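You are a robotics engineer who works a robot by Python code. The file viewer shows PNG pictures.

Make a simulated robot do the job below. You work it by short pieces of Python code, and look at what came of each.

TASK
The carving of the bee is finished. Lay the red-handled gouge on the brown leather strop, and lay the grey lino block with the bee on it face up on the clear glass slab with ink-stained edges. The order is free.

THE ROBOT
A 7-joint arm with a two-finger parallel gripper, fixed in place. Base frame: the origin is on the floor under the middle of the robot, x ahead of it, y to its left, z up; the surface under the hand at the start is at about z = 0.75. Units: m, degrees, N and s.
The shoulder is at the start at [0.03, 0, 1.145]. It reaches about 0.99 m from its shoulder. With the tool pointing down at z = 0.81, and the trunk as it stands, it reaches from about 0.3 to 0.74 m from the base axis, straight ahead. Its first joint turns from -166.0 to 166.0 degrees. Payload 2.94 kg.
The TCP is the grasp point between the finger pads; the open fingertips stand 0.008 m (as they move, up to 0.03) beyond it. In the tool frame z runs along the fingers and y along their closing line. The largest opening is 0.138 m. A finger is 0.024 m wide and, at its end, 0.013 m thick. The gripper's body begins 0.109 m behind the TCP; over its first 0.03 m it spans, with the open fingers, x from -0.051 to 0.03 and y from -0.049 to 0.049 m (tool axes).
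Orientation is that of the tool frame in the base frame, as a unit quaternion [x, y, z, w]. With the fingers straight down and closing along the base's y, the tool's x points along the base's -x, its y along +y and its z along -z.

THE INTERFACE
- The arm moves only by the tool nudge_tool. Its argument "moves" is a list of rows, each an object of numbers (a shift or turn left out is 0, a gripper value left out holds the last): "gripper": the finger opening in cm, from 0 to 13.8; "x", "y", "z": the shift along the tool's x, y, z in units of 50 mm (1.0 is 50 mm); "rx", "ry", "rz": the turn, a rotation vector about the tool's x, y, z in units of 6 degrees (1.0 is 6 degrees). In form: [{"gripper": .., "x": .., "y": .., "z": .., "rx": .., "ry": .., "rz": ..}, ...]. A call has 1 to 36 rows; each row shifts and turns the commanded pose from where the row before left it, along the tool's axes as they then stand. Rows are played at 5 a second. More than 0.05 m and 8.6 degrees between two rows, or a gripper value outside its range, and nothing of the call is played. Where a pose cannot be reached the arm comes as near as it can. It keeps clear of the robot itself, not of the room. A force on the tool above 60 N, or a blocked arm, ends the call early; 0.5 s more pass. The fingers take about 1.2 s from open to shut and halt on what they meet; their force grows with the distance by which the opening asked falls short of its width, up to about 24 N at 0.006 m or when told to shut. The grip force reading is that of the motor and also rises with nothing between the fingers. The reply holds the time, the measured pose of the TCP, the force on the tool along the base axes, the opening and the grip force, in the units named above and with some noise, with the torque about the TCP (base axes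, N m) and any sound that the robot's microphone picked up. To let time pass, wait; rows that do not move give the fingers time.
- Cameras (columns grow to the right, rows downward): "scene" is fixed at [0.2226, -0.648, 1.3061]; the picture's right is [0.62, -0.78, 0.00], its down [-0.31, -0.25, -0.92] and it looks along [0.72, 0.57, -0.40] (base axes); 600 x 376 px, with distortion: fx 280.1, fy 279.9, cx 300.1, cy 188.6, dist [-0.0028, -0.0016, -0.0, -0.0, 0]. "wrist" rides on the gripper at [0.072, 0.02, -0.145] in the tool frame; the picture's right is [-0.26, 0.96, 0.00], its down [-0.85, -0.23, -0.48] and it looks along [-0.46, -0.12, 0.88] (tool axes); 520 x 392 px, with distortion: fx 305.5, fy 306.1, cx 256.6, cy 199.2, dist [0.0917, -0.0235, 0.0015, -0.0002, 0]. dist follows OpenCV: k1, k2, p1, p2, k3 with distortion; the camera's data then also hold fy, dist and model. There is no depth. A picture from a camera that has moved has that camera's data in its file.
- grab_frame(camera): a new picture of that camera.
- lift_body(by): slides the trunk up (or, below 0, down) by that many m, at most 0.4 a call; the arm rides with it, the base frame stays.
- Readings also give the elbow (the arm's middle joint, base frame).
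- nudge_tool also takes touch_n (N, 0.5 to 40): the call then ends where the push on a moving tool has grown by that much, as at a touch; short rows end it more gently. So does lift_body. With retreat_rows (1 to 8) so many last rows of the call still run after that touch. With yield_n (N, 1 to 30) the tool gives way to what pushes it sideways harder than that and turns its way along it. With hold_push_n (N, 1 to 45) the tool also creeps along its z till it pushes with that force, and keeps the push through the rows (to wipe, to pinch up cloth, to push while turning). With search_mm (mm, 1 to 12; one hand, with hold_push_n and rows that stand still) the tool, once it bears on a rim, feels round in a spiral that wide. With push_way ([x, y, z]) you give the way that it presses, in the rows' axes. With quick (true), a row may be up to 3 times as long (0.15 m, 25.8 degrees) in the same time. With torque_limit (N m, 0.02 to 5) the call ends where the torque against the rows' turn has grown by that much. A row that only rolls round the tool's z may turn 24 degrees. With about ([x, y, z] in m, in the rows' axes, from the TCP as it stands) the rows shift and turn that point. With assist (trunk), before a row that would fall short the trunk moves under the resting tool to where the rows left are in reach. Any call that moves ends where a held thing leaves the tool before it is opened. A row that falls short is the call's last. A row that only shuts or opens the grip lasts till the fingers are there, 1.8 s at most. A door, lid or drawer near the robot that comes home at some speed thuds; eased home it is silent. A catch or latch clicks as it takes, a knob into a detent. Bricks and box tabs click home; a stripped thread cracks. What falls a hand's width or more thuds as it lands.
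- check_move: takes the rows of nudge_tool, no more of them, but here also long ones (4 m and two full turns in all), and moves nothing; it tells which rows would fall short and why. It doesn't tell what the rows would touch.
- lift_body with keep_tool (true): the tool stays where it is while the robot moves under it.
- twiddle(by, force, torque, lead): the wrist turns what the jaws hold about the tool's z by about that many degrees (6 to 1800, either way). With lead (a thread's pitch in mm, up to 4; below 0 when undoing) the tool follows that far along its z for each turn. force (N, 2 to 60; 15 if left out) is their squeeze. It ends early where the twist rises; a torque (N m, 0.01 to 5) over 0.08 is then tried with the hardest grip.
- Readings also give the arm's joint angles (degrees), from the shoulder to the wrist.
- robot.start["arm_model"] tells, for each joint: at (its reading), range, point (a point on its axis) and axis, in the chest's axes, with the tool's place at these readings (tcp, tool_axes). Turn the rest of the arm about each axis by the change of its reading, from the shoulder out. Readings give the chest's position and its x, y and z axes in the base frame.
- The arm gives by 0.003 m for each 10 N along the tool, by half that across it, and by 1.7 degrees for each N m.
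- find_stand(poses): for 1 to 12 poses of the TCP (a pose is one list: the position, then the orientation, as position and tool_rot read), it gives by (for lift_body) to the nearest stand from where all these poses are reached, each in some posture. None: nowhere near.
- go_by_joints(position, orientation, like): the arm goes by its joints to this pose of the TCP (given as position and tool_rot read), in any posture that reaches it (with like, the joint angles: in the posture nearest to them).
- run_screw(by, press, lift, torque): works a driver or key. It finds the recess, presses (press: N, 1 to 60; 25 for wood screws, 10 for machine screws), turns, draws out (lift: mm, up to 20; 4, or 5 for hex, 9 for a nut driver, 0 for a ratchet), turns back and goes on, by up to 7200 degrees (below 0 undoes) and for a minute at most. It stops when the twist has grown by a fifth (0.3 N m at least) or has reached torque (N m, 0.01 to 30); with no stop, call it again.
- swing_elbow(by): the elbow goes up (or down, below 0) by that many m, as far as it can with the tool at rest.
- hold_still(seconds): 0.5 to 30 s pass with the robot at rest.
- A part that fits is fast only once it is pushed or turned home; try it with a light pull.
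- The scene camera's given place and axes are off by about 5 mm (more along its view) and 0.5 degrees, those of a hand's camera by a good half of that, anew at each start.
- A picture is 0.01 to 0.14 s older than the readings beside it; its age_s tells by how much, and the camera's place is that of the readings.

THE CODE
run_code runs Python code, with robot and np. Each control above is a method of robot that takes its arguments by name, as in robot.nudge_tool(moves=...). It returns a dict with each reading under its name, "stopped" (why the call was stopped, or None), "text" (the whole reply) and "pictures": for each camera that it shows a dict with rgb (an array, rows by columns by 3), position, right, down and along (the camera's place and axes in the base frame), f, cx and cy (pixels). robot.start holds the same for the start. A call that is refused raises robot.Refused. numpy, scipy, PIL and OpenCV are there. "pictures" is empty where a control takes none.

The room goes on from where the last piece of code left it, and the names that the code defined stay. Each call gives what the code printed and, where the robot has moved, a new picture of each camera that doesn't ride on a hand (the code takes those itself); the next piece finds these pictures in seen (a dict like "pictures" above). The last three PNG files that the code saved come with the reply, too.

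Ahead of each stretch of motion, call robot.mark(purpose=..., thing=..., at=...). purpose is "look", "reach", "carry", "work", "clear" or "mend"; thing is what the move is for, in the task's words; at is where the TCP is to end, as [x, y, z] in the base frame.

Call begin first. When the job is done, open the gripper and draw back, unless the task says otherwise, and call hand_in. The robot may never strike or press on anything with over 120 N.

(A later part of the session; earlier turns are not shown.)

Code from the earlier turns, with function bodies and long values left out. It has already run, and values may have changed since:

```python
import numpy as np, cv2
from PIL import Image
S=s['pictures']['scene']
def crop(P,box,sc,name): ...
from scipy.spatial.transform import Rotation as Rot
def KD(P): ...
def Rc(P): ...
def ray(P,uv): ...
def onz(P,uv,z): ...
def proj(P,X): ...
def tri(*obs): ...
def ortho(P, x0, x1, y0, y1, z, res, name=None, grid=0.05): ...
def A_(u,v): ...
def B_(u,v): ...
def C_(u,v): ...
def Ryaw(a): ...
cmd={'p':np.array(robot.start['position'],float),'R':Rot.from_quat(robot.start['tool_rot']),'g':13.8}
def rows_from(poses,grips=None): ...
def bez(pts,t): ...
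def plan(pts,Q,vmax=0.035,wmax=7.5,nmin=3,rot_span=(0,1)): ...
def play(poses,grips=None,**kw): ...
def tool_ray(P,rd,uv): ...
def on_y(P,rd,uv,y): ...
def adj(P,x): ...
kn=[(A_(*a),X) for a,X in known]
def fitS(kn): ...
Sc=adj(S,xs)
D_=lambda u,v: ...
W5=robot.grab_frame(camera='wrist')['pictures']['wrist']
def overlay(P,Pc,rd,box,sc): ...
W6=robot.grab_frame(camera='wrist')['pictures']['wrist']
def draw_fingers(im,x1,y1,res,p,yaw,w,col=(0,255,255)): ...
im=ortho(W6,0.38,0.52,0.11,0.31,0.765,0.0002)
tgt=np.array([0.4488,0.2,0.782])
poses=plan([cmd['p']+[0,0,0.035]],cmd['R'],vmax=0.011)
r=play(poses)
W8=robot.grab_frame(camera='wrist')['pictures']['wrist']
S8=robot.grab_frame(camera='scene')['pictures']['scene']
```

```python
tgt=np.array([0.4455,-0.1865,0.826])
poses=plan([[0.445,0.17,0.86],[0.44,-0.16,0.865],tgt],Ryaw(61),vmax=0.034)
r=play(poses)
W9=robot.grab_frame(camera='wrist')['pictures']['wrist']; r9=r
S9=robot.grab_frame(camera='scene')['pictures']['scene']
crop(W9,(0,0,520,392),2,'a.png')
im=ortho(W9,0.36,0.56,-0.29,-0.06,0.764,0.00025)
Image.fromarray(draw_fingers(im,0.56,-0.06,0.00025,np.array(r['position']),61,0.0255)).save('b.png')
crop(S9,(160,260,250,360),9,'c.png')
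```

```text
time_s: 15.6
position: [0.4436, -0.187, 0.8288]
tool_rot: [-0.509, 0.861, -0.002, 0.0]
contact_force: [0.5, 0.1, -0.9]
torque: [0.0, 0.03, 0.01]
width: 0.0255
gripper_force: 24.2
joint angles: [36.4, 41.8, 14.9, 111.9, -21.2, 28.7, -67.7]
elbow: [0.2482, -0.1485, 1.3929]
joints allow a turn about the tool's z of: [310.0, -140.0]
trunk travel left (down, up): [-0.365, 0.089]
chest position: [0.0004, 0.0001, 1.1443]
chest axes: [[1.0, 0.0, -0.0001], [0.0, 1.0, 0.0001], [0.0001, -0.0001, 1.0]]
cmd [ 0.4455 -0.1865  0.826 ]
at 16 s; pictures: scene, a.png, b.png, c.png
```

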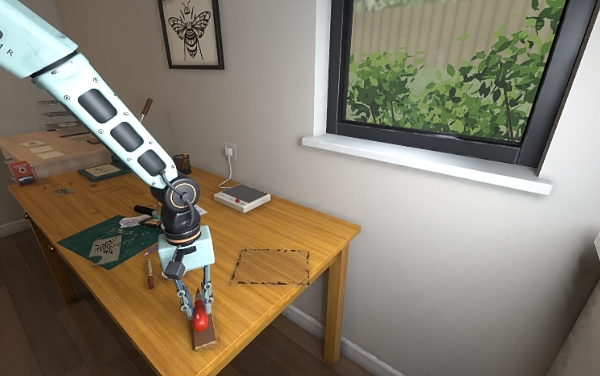

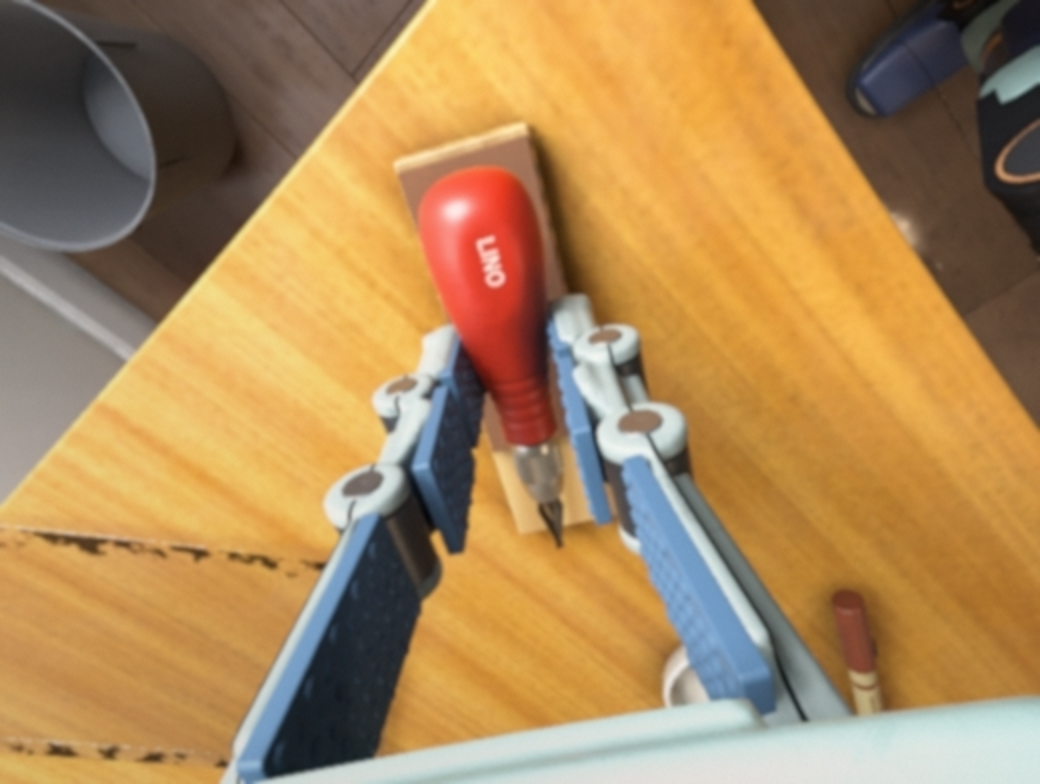

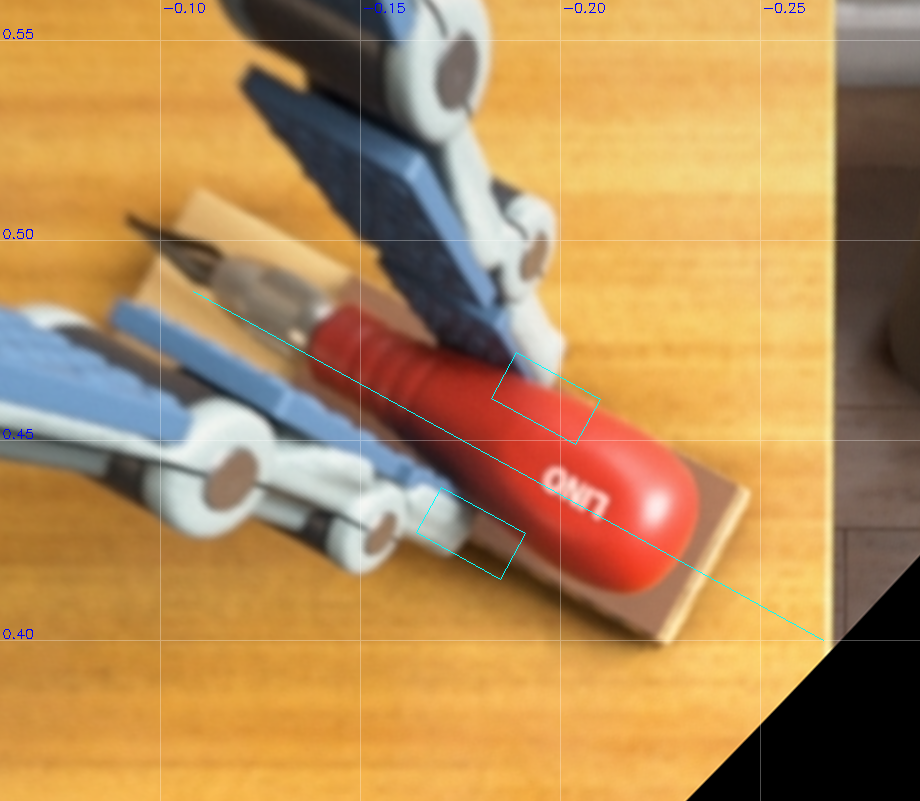

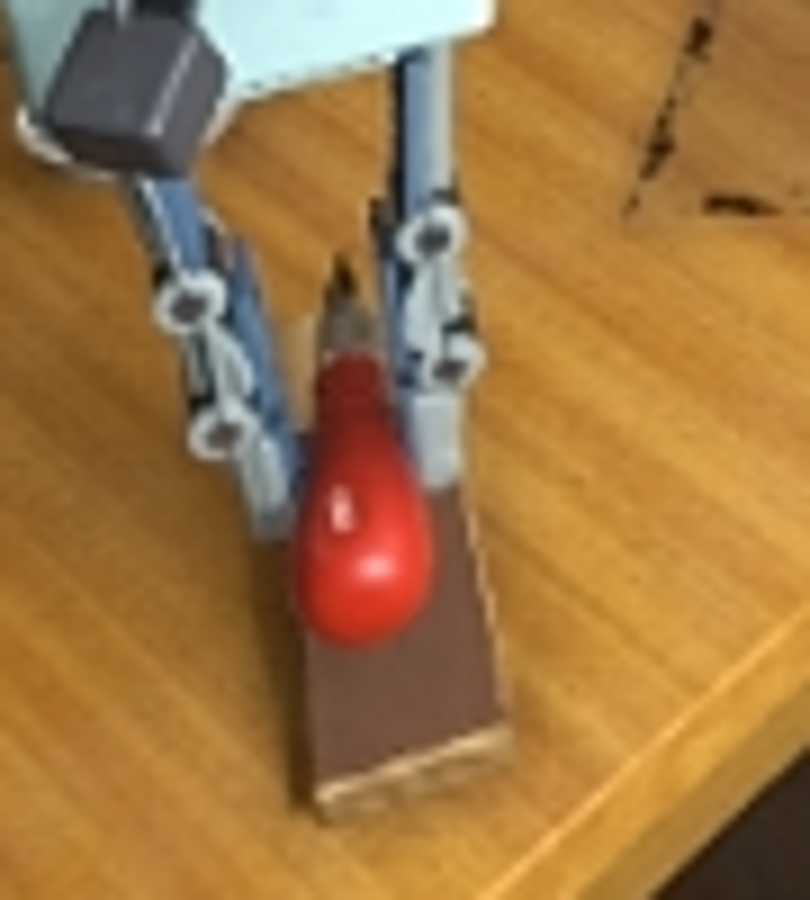

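```python
for a,b in [((587,848),(394,163)),((278,968),(526,122)),((460,158),(520,533))]:
    print(tri((Sc,D_(*a)),(W9,C_(*b))))
print(tri((W5,C_(72,61)),(W9,C_(520,533))))
cmd['p']=np.array(r9['position'])
poses=plan([[0.4461,-0.1865,0.805]],Ryaw(61.3),vmax=0.010)
r=play(poses)
poses=[(cmd['p']+[0,0,-0.0012*(i+1)],cmd['R']) for i in range(11)]
r=play(poses,touch_n=2.0)
W10=robot.grab_frame(camera='wrist')['pictures']['wrist']; r10=r
S10=robot.grab_frame(camera='scene')['pictures']['scene']
crop(W10,(0,0,520,392),2,'a.png');crop(S10,(160,260,250,360),9,'c.png')
```

```text
(array([ 0.43755046, -0.2473059 ,  0.76404794]), [0.0006, 0.0006])
(array([ 0.3984594 , -0.2264864 ,  0.76255901]), [0.0002, 0.0002])
(array([ 0.51372858, -0.10850555,  0.76217146]), [0.0002, 0.0002])
(array([ 0.51361988, -0.10854295,  0.76229831]), [0.0002, 0.0002])
time_s: 16.7
position: [0.4462, -0.1861, 0.8048]
tool_rot: [-0.51, 0.86, -0.001, 0.0]
contact_force: [-1.2, 0.2, -0.6]
torque: [-0.02, 0.0, -0.03]
width: 0.0255
gripper_force: 23.7
joint angles: [35.2, 45.2, 13.6, 110.6, -22.1, 26.7, -66.9]
elbow: [0.2603, -0.1502, 1.3746]
joints allow a turn about the tool's z of: [310.0, -140.0]
trunk travel left (down, up): [-0.365, 0.089]
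chest position: [0.0003, 0.0003, 1.1443]
chest axes: [[1.0, 0.0, 0.0], [0.0, 1.0, -0.0001], [0.0, 0.0001, 1.0]]
cmd [ 0.4461 -0.1865  0.805 ]
time_s: 18.6
position: [0.4451, -0.1862, 0.7974]
tool_rot: [-0.51, 0.86, -0.001, 0.0]
contact_force: [-0.5, 0.3, 1.0]
torque: [-0.02, 0.0, -0.05]
width: 0.0255
gripper_force: 24.4
joint angles: [34.9, 46.0, 13.2, 110.5, -22.4, 26.0, -66.6]
elbow: [0.2654, -0.1566, 1.3698]
joints allow a turn about the tool's z of: [310.0, -140.0]
trunk travel left (down, up): [-0.365, 0.089]
chest position: [0.0003, 0.0002, 1.1442]
chest axes: [[1.0, 0.0, 0.0], [0.0, 1.0, 0.0], [0.0, 0.0, 1.0]]
stopped in row 7: the force on the tool changed by as much as was asked; the commanded pose now lies on the row's line, as far along as the tool got
cmd [ 0.4451 -0.1862  0.7974]
at 19 s; pictures: scene, a.png, c.png
```

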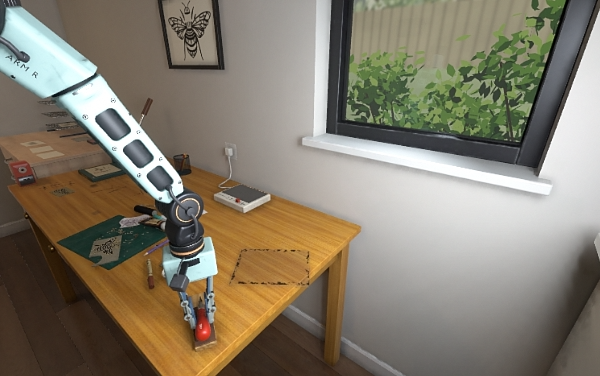

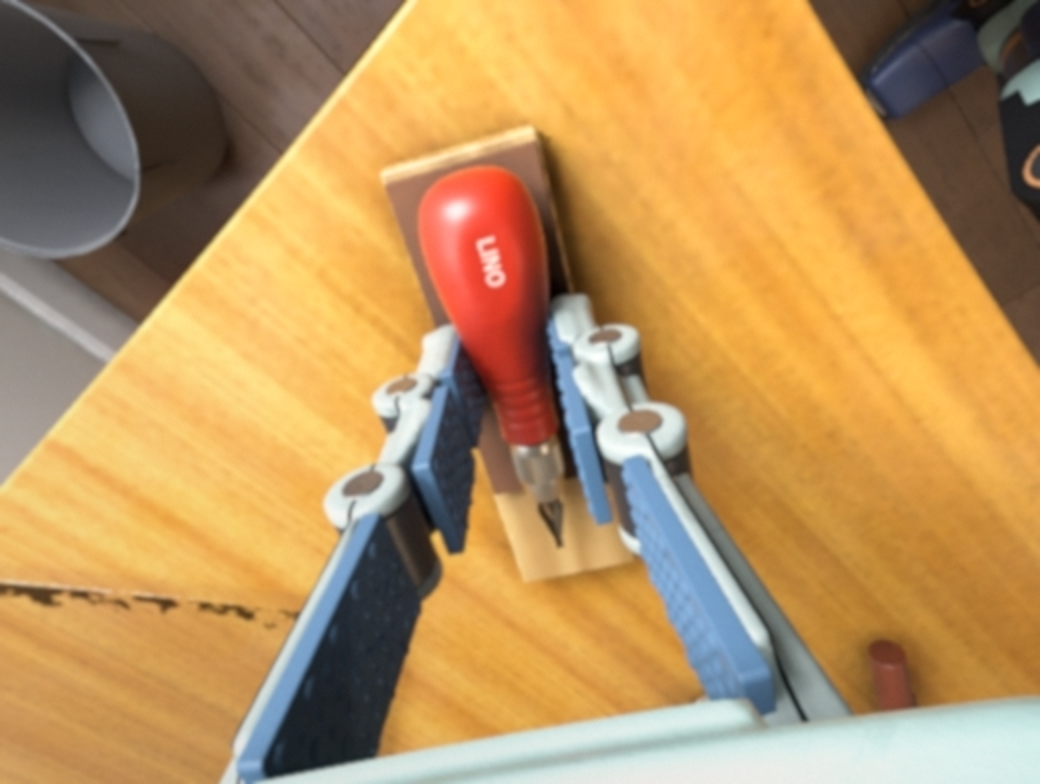

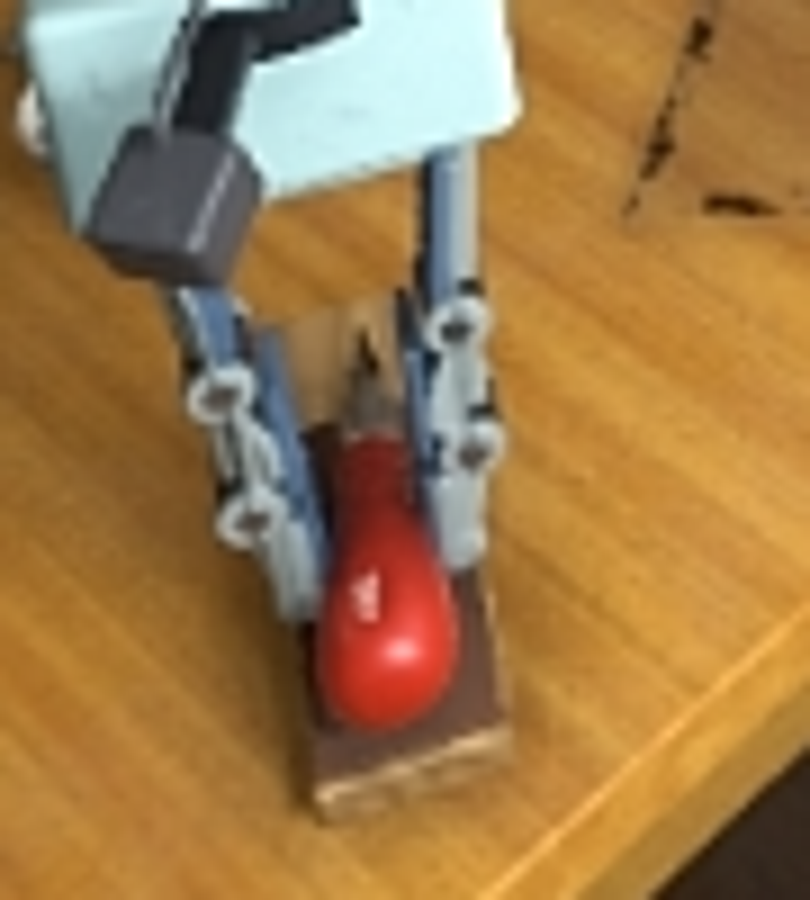

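```python
robot.mark(purpose='clear',thing='red-handled gouge',at=[0.445,-0.186,0.84])
r=play([(cmd['p'],cmd['R'])]*3,[2.9,3.5,3.5])
W11=robot.grab_frame(camera='wrist')['pictures']['wrist']; r11=r
robot.hold_still(seconds=0.5)
W12=robot.grab_frame(camera='wrist')['pictures']['wrist']
crop(W11,(130,40,400,330),3,'a.png');crop(W12,(130,40,400,330),3,'b.png')
```

```text
time_s: 19.8
position: [0.4456, -0.1858, 0.7973]
tool_rot: [-0.51, 0.86, -0.001, -0.001]
contact_force: [-1.5, 0.8, 0.5]
mean force: [-0.03, 0.02, -0.05]
torque: [0.01, 0.02, 0.0]
width: 0.0344
gripper_force: 0.0
joint angles: [34.8, 46.0, 13.2, 110.4, -22.4, 26.0, -66.5]
elbow: [0.2654, -0.1566, 1.3698]
joints allow a turn about the tool's z of: [310.0, -140.0]
trunk travel left (down, up): [-0.365, 0.089]
chest position: [0.0003, 0.0002, 1.1443]
chest axes: [[1.0, 0.0, 0.0], [0.0, 1.0, 0.0], [0.0, 0.0, 1.0]]
cmd [ 0.4451 -0.1862  0.7974]
at 20 s; pictures: scene, a.png, b.png
```

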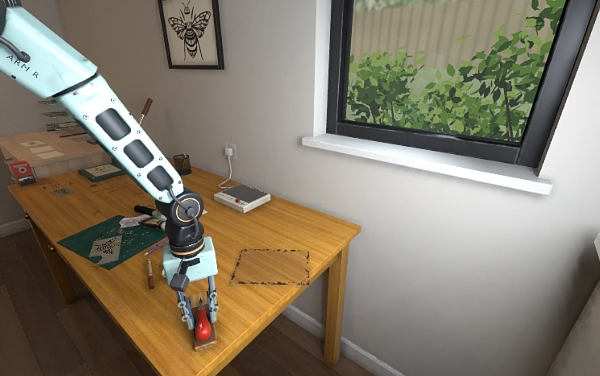

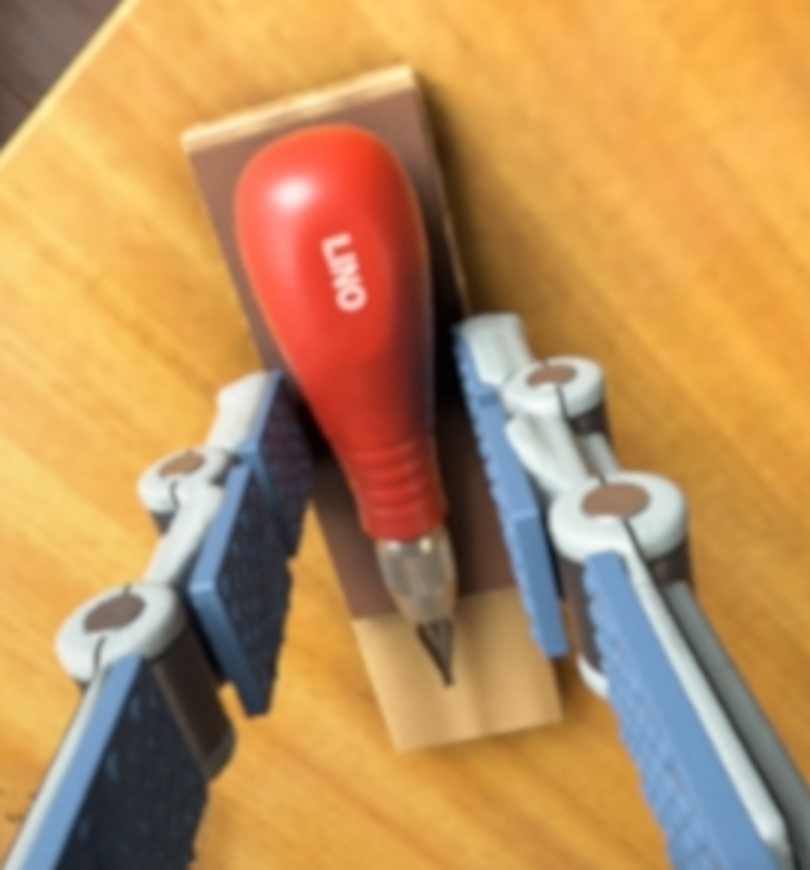

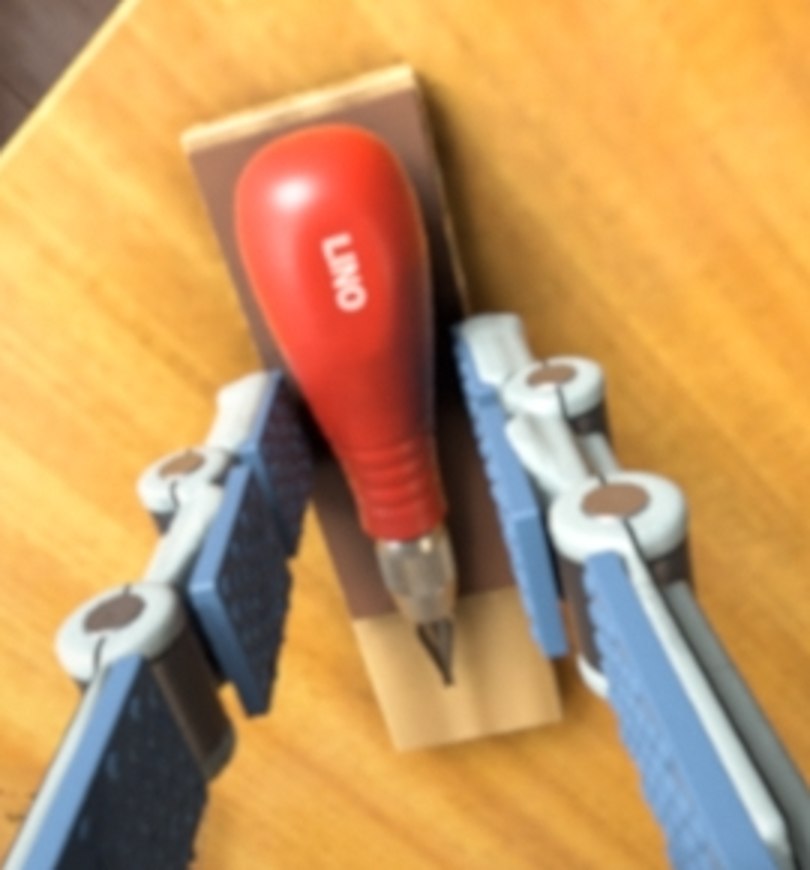

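```python
tgt=np.array([0.4263,0.3205,0.815])
robot.mark(purpose='reach',thing='grey lino block with the bee',at=[0.4263,0.3205,0.777])
p0=cmd['p']
poses=plan([p0+[0,0,0.11],p0+[0,0,0.12],[0.43,0.1,0.89],[0.426,0.32,0.90],tgt],Ryaw(63.9),vmax=0.042,rot_span=(0.15,0.95))
print(np.array([p for p,_ in poses[:6]]).round(3))
n=len(poses)
r=play(poses,[min(9.4,4.2+0.8*i) for i in range(n)])
W13=robot.grab_frame(camera='wrist')['pictures']['wrist']; r13=r
crop(W13,(0,0,520,392),2,'a.png')
im=ortho(W13,0.33,0.53,0.20,0.42,0.756,0.0002)
Image.fromarray(draw_fingers(im,0.53,0.42,0.0002,np.array(r['position']),63.9,r['width'])).save('b.png')
```

```text
[[ 0.445 -0.186  0.801]
 [ 0.445 -0.186  0.813]
 [ 0.445 -0.185  0.833]
 [ 0.445 -0.178  0.86 ]
 [ 0.443 -0.151  0.883]
 [ 0.442 -0.112  0.893]]
time_s: 24.7
position: [0.4269, 0.3213, 0.8169]
tool_rot: [-0.527, 0.85, 0.003, -0.001]
contact_force: [-0.4, 0.1, 0.4]
torque: [-0.02, 0.0, -0.03]
width: 0.0935
gripper_force: 0.1
joint angles: [-26.6, 49.1, 16.2, 98.5, -20.7, 35.5, -9.0]
elbow: [0.2899, 0.1421, 1.3538]
joints allow a turn about the tool's z of: [240.0, -190.0]
trunk travel left (down, up): [-0.365, 0.089]
chest position: [0.0004, 0.0002, 1.1443]
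chest axes: [[1.0, 0.0, -0.0001], [0.0, 1.0, 0.0], [0.0001, 0.0, 1.0]]
cmd [0.4263 0.3205 0.815 ]
at 25 s; pictures: scene, a.png, b.png
```

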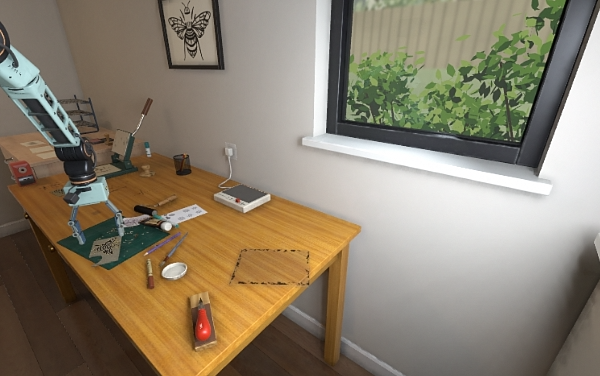

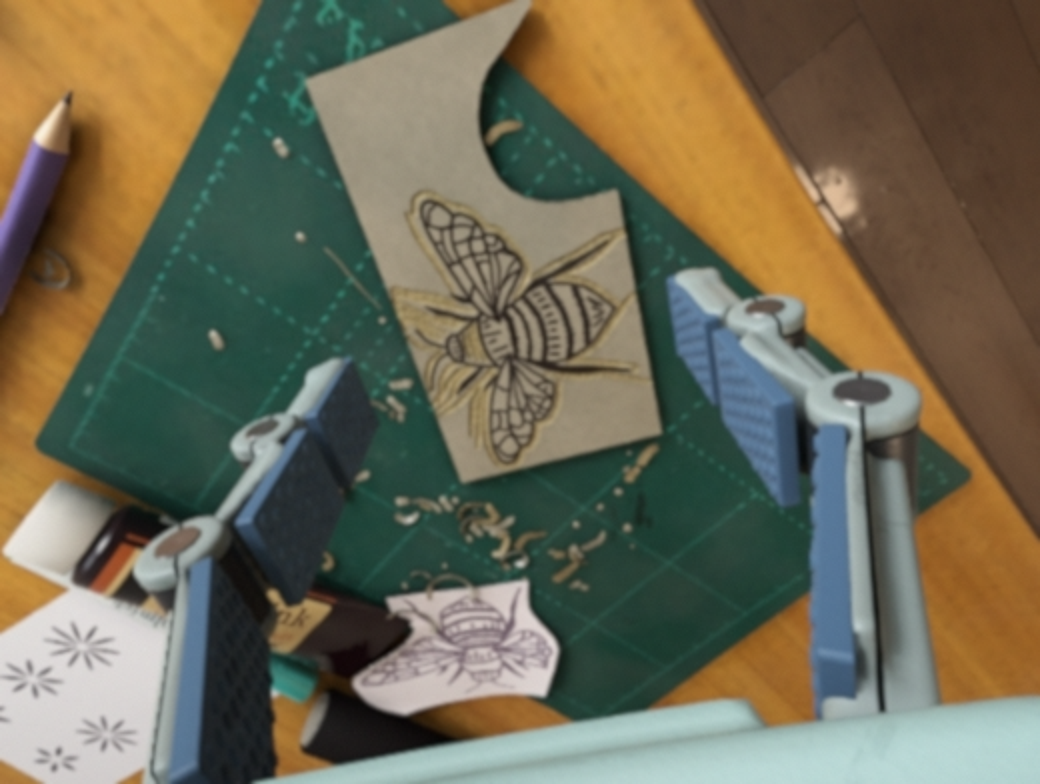

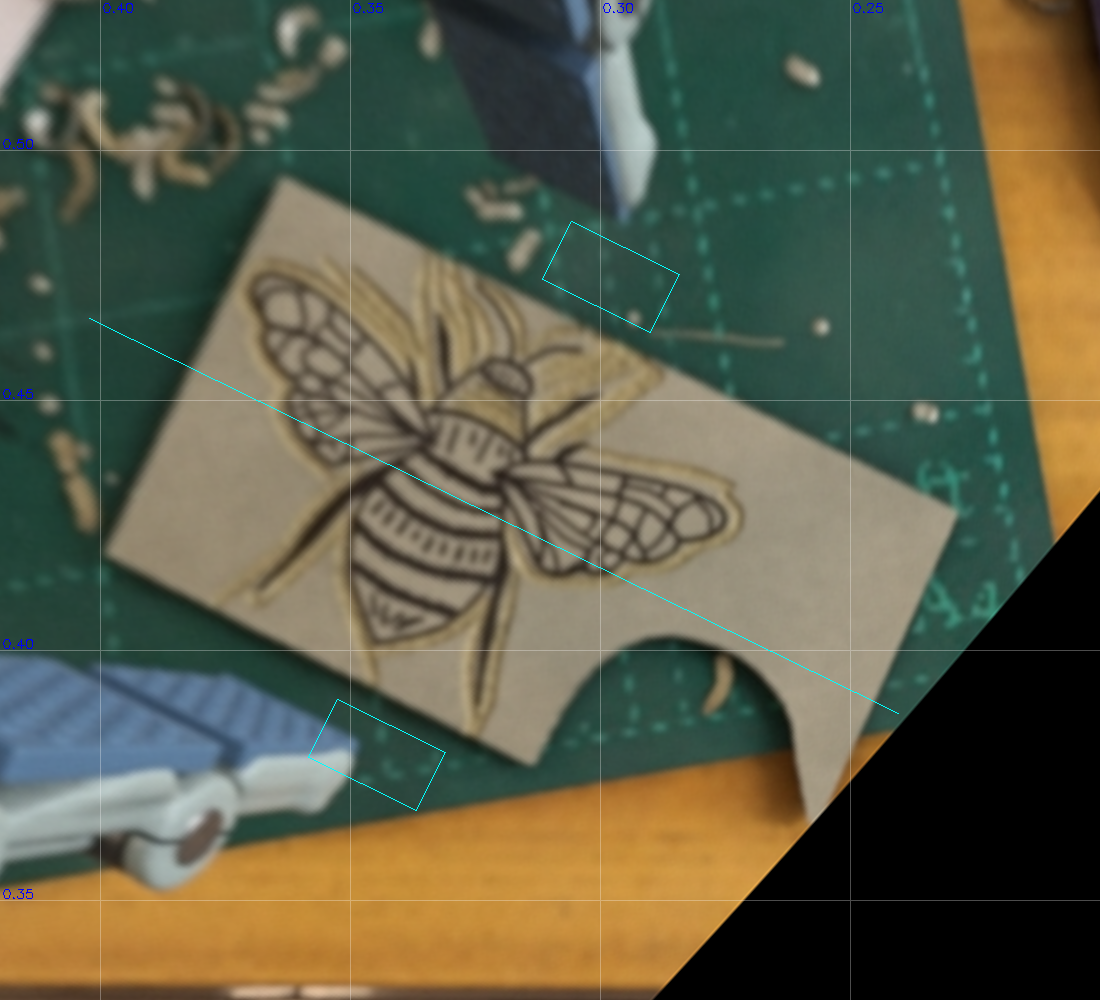

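```python
def on_ax(P,rd,uv,k,v):
    o,d=tool_ray(P,rd,uv); return (o+d*(v-o[k])/d[k]).round(4)
print(on_ax(W13,r13,C_(350,357),2,0.022),on_ax(W13,r13,C_(668,275),2,0.022))
cmd['p']=np.array(r13['position']); cmd['R']=Rot.from_quat(r13['tool_rot'])
poses=plan([[0.4263,0.3205,0.783]],Ryaw(63.8),vmax=0.013)
r=play(poses)
poses=[(cmd['p']+[0,0,-0.0012*(i+1)],cmd['R']) for i in range(11)]
r=play(poses,touch_n=3.0)
W14=robot.grab_frame(camera='wrist')['pictures']['wrist']; r14=r
S14=robot.grab_frame(camera='scene')['pictures']['scene']
crop(W14,(100,60,420,320),4,'a.png');crop(S14,(60,210,150,280),12,'c.png')
```

```text
[ 0.011  -0.0492  0.022 ] [0.0109 0.0463 0.022 ]
time_s: 26.0
position: [0.4271, 0.3211, 0.7821]
tool_rot: [-0.531, 0.848, -0.002, -0.002]
contact_force: [-0.2, 0.1, -0.8]
torque: [0.01, -0.01, -0.01]
width: 0.0935
gripper_force: 0.1
joint angles: [-28.2, 53.1, 14.4, 97.6, -22.2, 32.4, -8.2]
elbow: [0.2973, 0.153, 1.3321]
joints allow a turn about the tool's z of: [240.0, -190.0]
trunk travel left (down, up): [-0.365, 0.089]
chest position: [0.0002, 0.0002, 1.1443]
chest axes: [[1.0, 0.0, 0.0001], [0.0, 1.0, 0.0], [-0.0001, 0.0, 1.0]]
cmd [0.4263 0.3205 0.783 ]
time_s: 28.1
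position: [0.4274, 0.3211, 0.7761]
tool_rot: [-0.531, 0.848, 0.0, -0.002]
contact_force: [0.3, 0.5, 0.5]
torque: [0.02, 0.0, 0.0]
width: 0.0935
gripper_force: 0.2
joint angles: [-28.4, 53.9, 14.1, 97.3, -22.3, 31.8, -8.0]
elbow: [0.2969, 0.1516, 1.3308]
joints allow a turn about the tool's z of: [240.0, -190.0]
trunk travel left (down, up): [-0.365, 0.089]
chest position: [0.0003, 0.0002, 1.1442]
chest axes: [[1.0, 0.0, 0.0], [0.0, 1.0, 0.0], [0.0, 0.0, 1.0]]
stopped in row 8: the force on the tool changed by as much as was asked; the commanded pose now lies on the row's line, as far along as the tool got
cmd [0.4274 0.3211 0.7761]
at 28 s; pictures: scene, a.png, c.png
```

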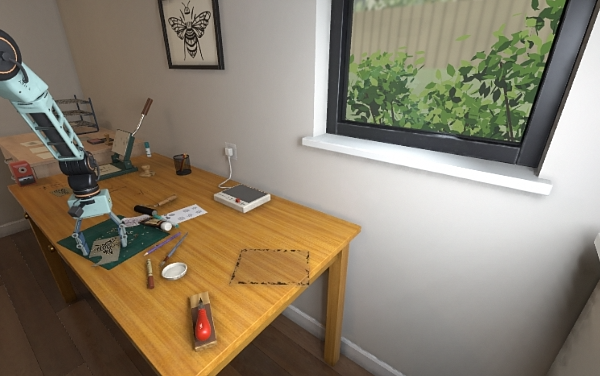

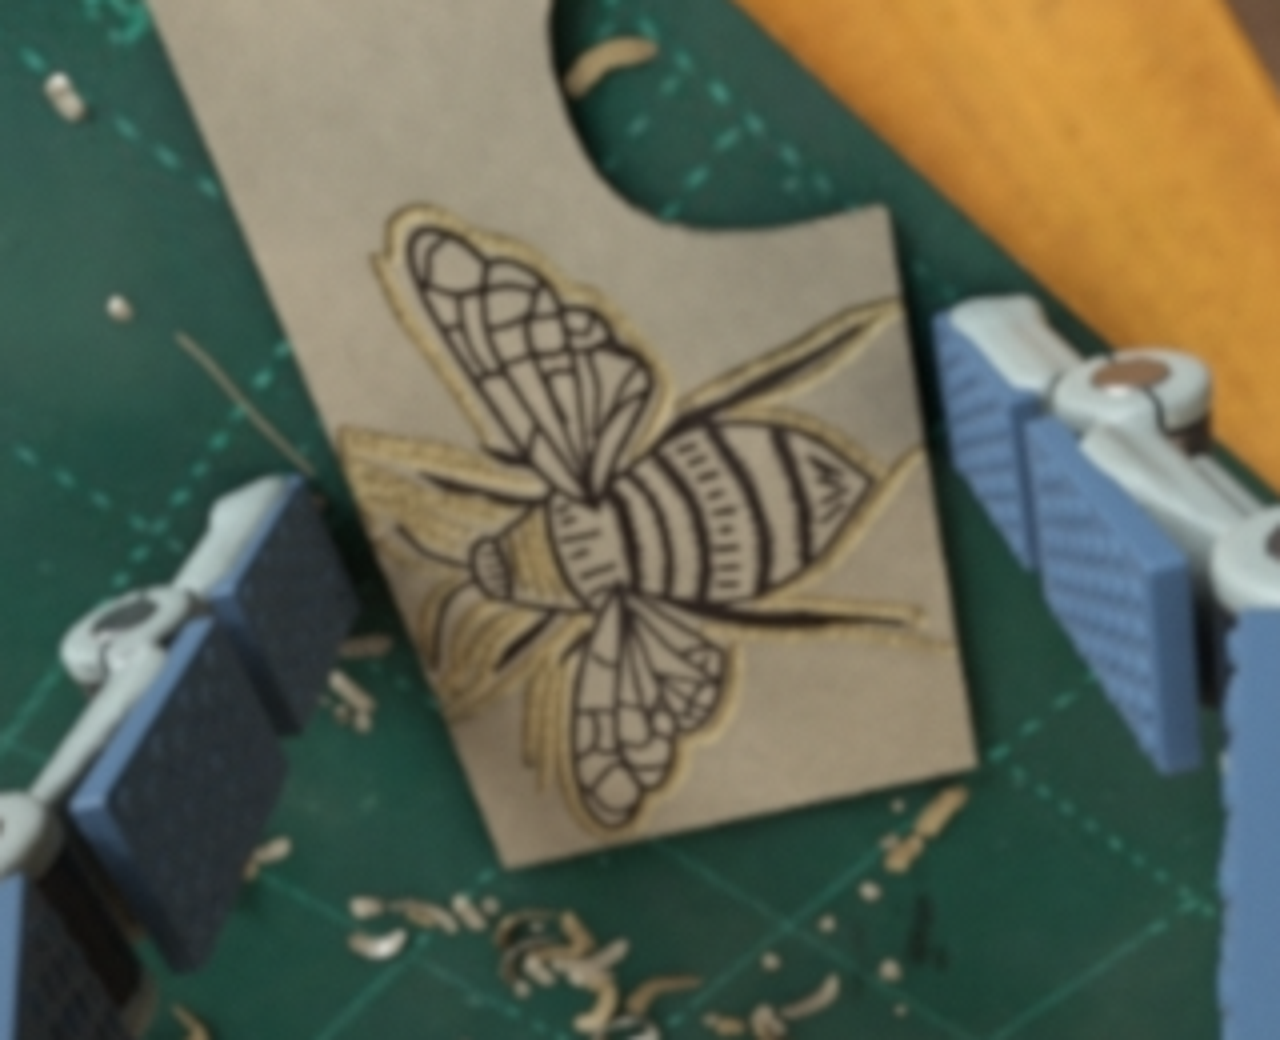

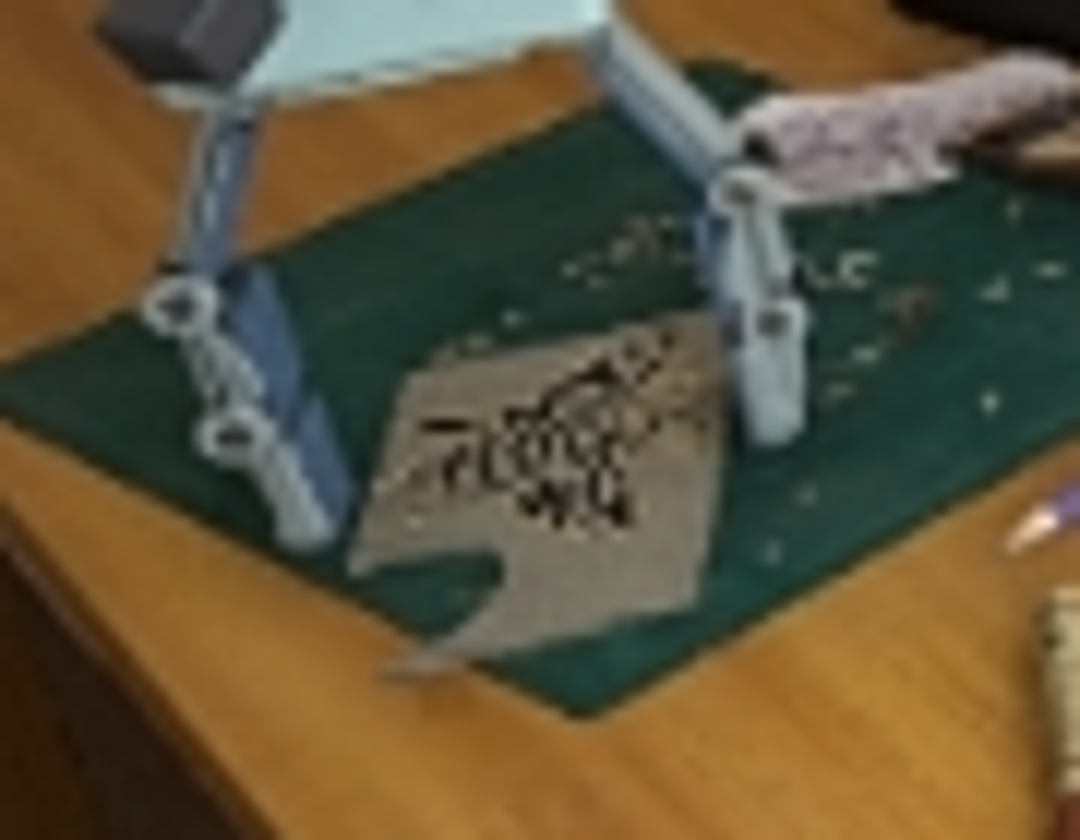

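```python
p=cmd['p']+[0,0,0.0008]
r=play([(p,cmd['R'])]*4,[8.8,7.9,7.9,7.9])
W15=robot.grab_frame(camera='wrist')['pictures']['wrist']; r15=r
crop(W15,(100,60,420,320),4,'a.png')
# slab corners, with the scene camera refitted on points measured by the wrist camera
kn2=kn+[(D_(587,848),[0.4372,-0.2475,0.7625]),(D_(278,968),[0.3987,-0.2267,0.7625]),(D_(460,158),[0.5136,-0.1085,0.7623])]
Sc=adj(S,fitS(kn2))
G=np.array([onz(Sc,B_(*b),.756) for b in [(548,175),(955,183),(957,392),(475,388)]]); print(G.round(4),G.mean(0))
a=ortho(Sc,0.53,0.88,-0.33,0.02,0.756,0.0006); b=ortho(W9,0.53,0.88,-0.33,0.02,0.756,0.0006)
Image.fromarray(np.hstack([a,b])).save('b.png')
```

```text
time_s: 29.6
position: [0.4257, 0.3203, 0.7787]
tool_rot: [-0.532, 0.847, -0.001, 0.0]
contact_force: [-0.6, -0.1, 5.7]
mean force: [-0.76, -0.13, 5.07]
torque: [0.0, 0.03, 0.0]
width: 0.0829
gripper_force: 13.9
joint angles: [-28.2, 53.6, 14.2, 97.6, -22.3, 31.6, -8.1]
elbow: [0.2964, 0.1524, 1.3317]
joints allow a turn about the tool's z of: [240.0, -190.0]
trunk travel left (down, up): [-0.365, 0.089]
chest position: [-0.0, 0.0, 1.1443]
chest axes: [[1.0, 0.0, 0.0004], [0.0, 1.0, 0.0003], [-0.0004, -0.0003, 1.0]]
cmd [0.4274 0.3211 0.7769]
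[-0.0019  0.0035 -0.0047 -0.0029  0.0089 -0.009 ] 1.625804477564401
[[ 0.6947 -0.0317  0.756 ]
 [ 0.8229 -0.2101  0.756 ]
 [ 0.6979 -0.3027  0.756 ]
 [ 0.5667 -0.1284  0.756 ]] [ 0.69554518 -0.16822579  0.756     ]
at 30 s; pictures: scene, a.png, b.png
```

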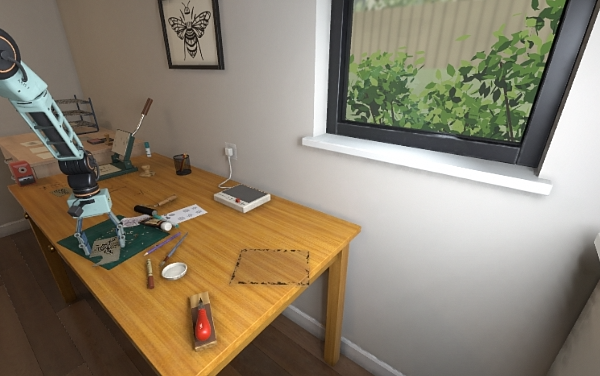

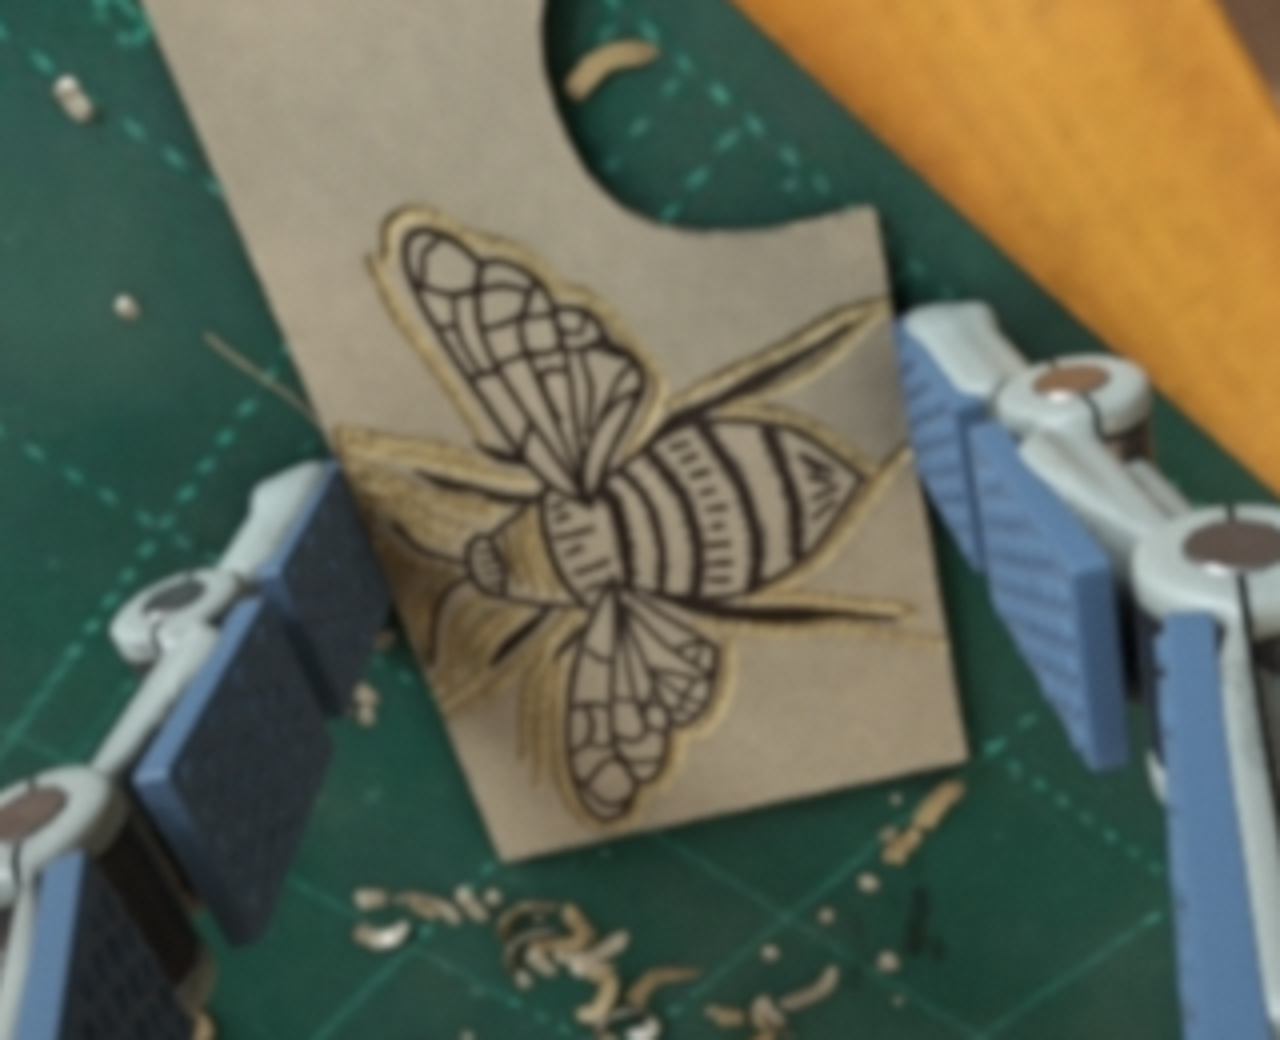

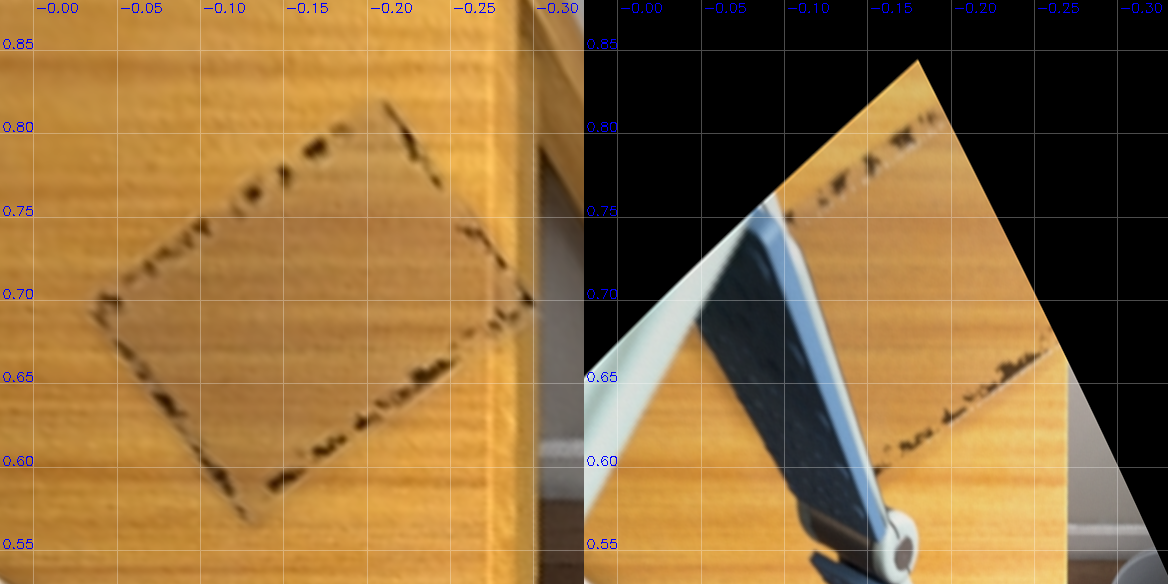

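```python
robot.mark(purpose='carry',thing='grey lino block with the bee',at=[0.692,-0.16,0.782])
poses=plan([cmd['p']+[0,0,0.028]],cmd['R'],vmax=0.009)
r=play(poses)
W16=robot.grab_frame(camera='wrist')['pictures']['wrist']; r16=r
S16=robot.grab_frame(camera='scene')['pictures']['scene']
crop(W16,(100,60,420,320),4,'a.png');crop(S16,(60,210,150,280),12,'c.png')
tgt=np.array([0.692,-0.160,0.815])
poses=plan([[0.43,0.31,0.875],[0.53,0.09,0.85],[0.685,-0.15,0.86],tgt],Ryaw(126),vmax=0.032,rot_span=(0.05,0.95))
print(len(poses),robot.check_move(moves=rows_from(poses+[(tgt+[0,0,-0.035],Ryaw(126))]))['text'])
```

```text
time_s: 31.3
position: [0.4274, 0.3199, 0.8044]
tool_rot: [-0.532, 0.847, -0.001, 0.0]
contact_force: [0.4, 0.1, -0.3]
torque: [0.01, 0.04, 0.02]
width: 0.0829
gripper_force: 12.7
joint angles: [-27.5, 50.2, 15.3, 98.7, -21.4, 34.0, -8.7]
elbow: [0.2889, 0.1456, 1.3512]
joints allow a turn about the tool's z of: [240.0, -190.0]
trunk travel left (down, up): [-0.365, 0.089]
chest position: [0.0002, 0.0002, 1.1442]
chest axes: [[1.0, 0.0, 0.0002], [0.0, 1.0, 0.0], [-0.0002, 0.0, 1.0]]
cmd [0.4274 0.3211 0.8049]
24 every row is in reach
at 31 s; pictures: scene, a.png, c.png
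```

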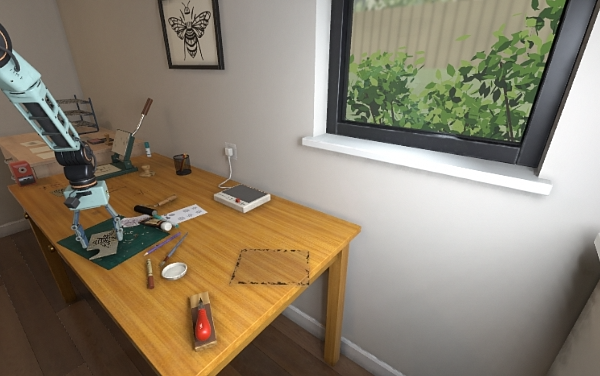

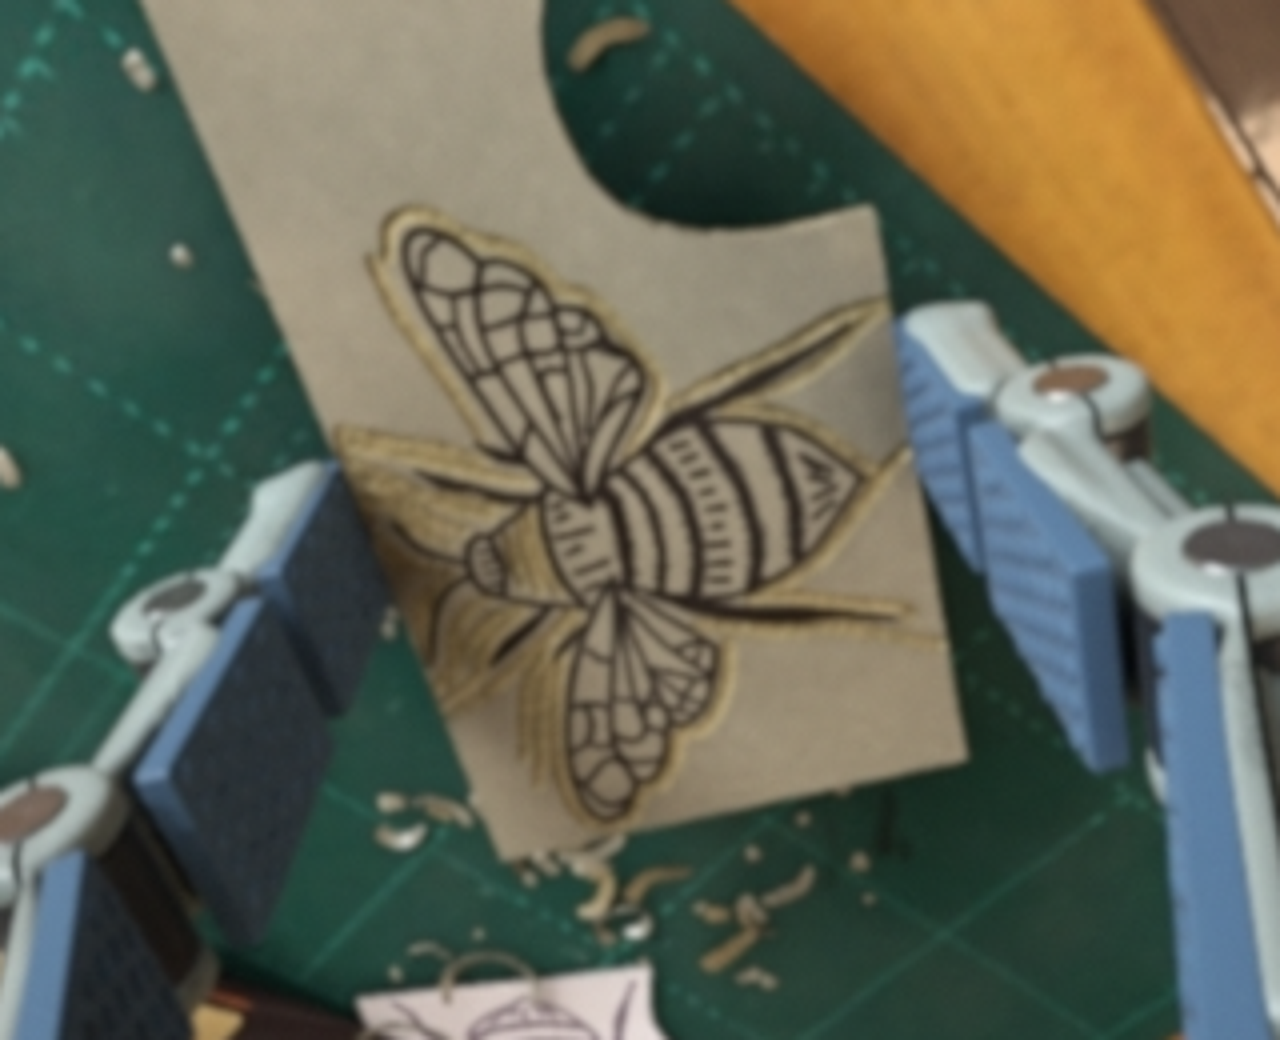

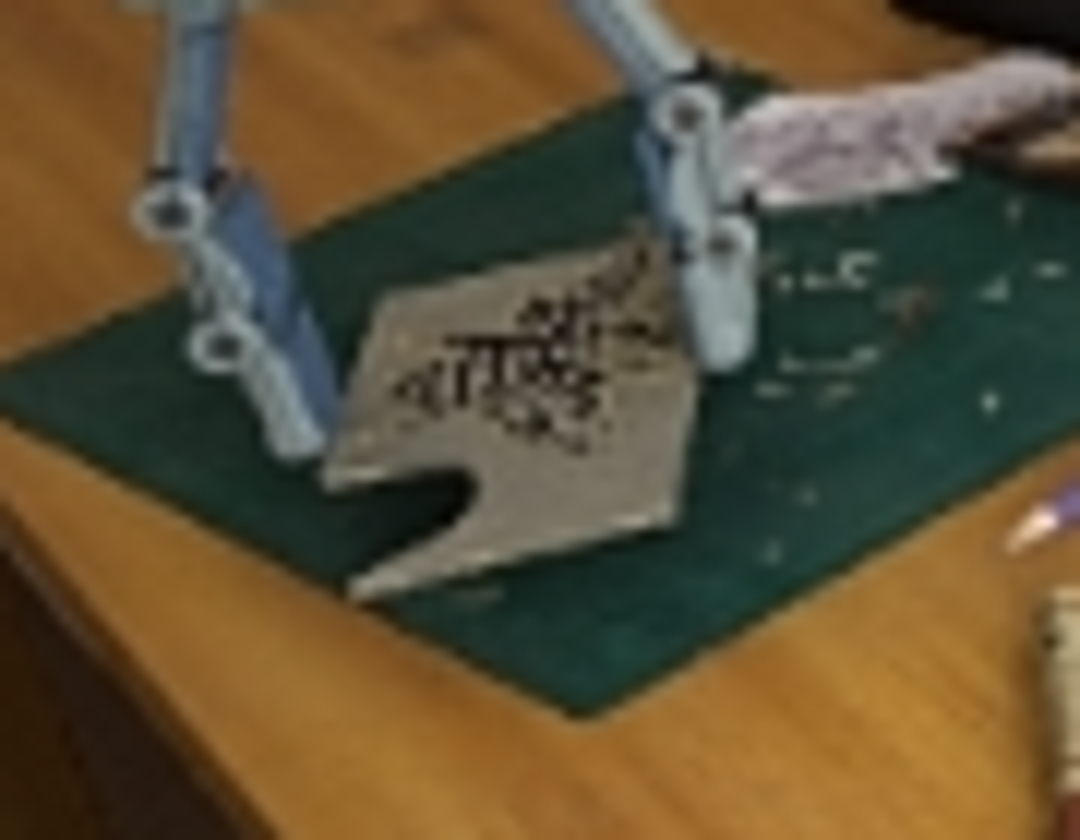

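```python
r=play(poses)
W17=robot.grab_frame(camera='wrist')['pictures']['wrist']; r17=r
S17=robot.grab_frame(camera='scene')['pictures']['scene']
crop(W17,(0,0,520,392),2,'a.png');crop(S17,(200,200,340,310),8,'c.png')
im=ortho(W17,0.53,0.88,-0.33,0.02,0.756,0.0004)
Image.fromarray(draw_fingers(im,0.88,0.02,0.0004,np.array(r['position']),126,r['width'])).save('b.png')
```

```text
time_s: 36.3
position: [0.6915, -0.1609, 0.8152]
tool_rot: [0.89, -0.455, 0.002, -0.004]
contact_force: [-0.3, -0.6, -1.2]
torque: [0.01, 0.0, 0.0]
width: 0.0829
gripper_force: 13.2
joint angles: [25.6, 75.6, 31.9, 45.6, -33.8, 65.2, -127.0]
elbow: [0.3605, -0.1376, 1.205]
joints allow a turn about the tool's z of: [320.0, -50.0]
trunk travel left (down, up): [-0.365, 0.089]
chest position: [0.0005, 0.0002, 1.1442]
chest axes: [[1.0, 0.0, -0.0002], [0.0, 1.0, 0.0], [0.0002, 0.0, 1.0]]
cmd [ 0.692 -0.16   0.815]
at 36 s; pictures: scene, a.png, c.png, b.png
```

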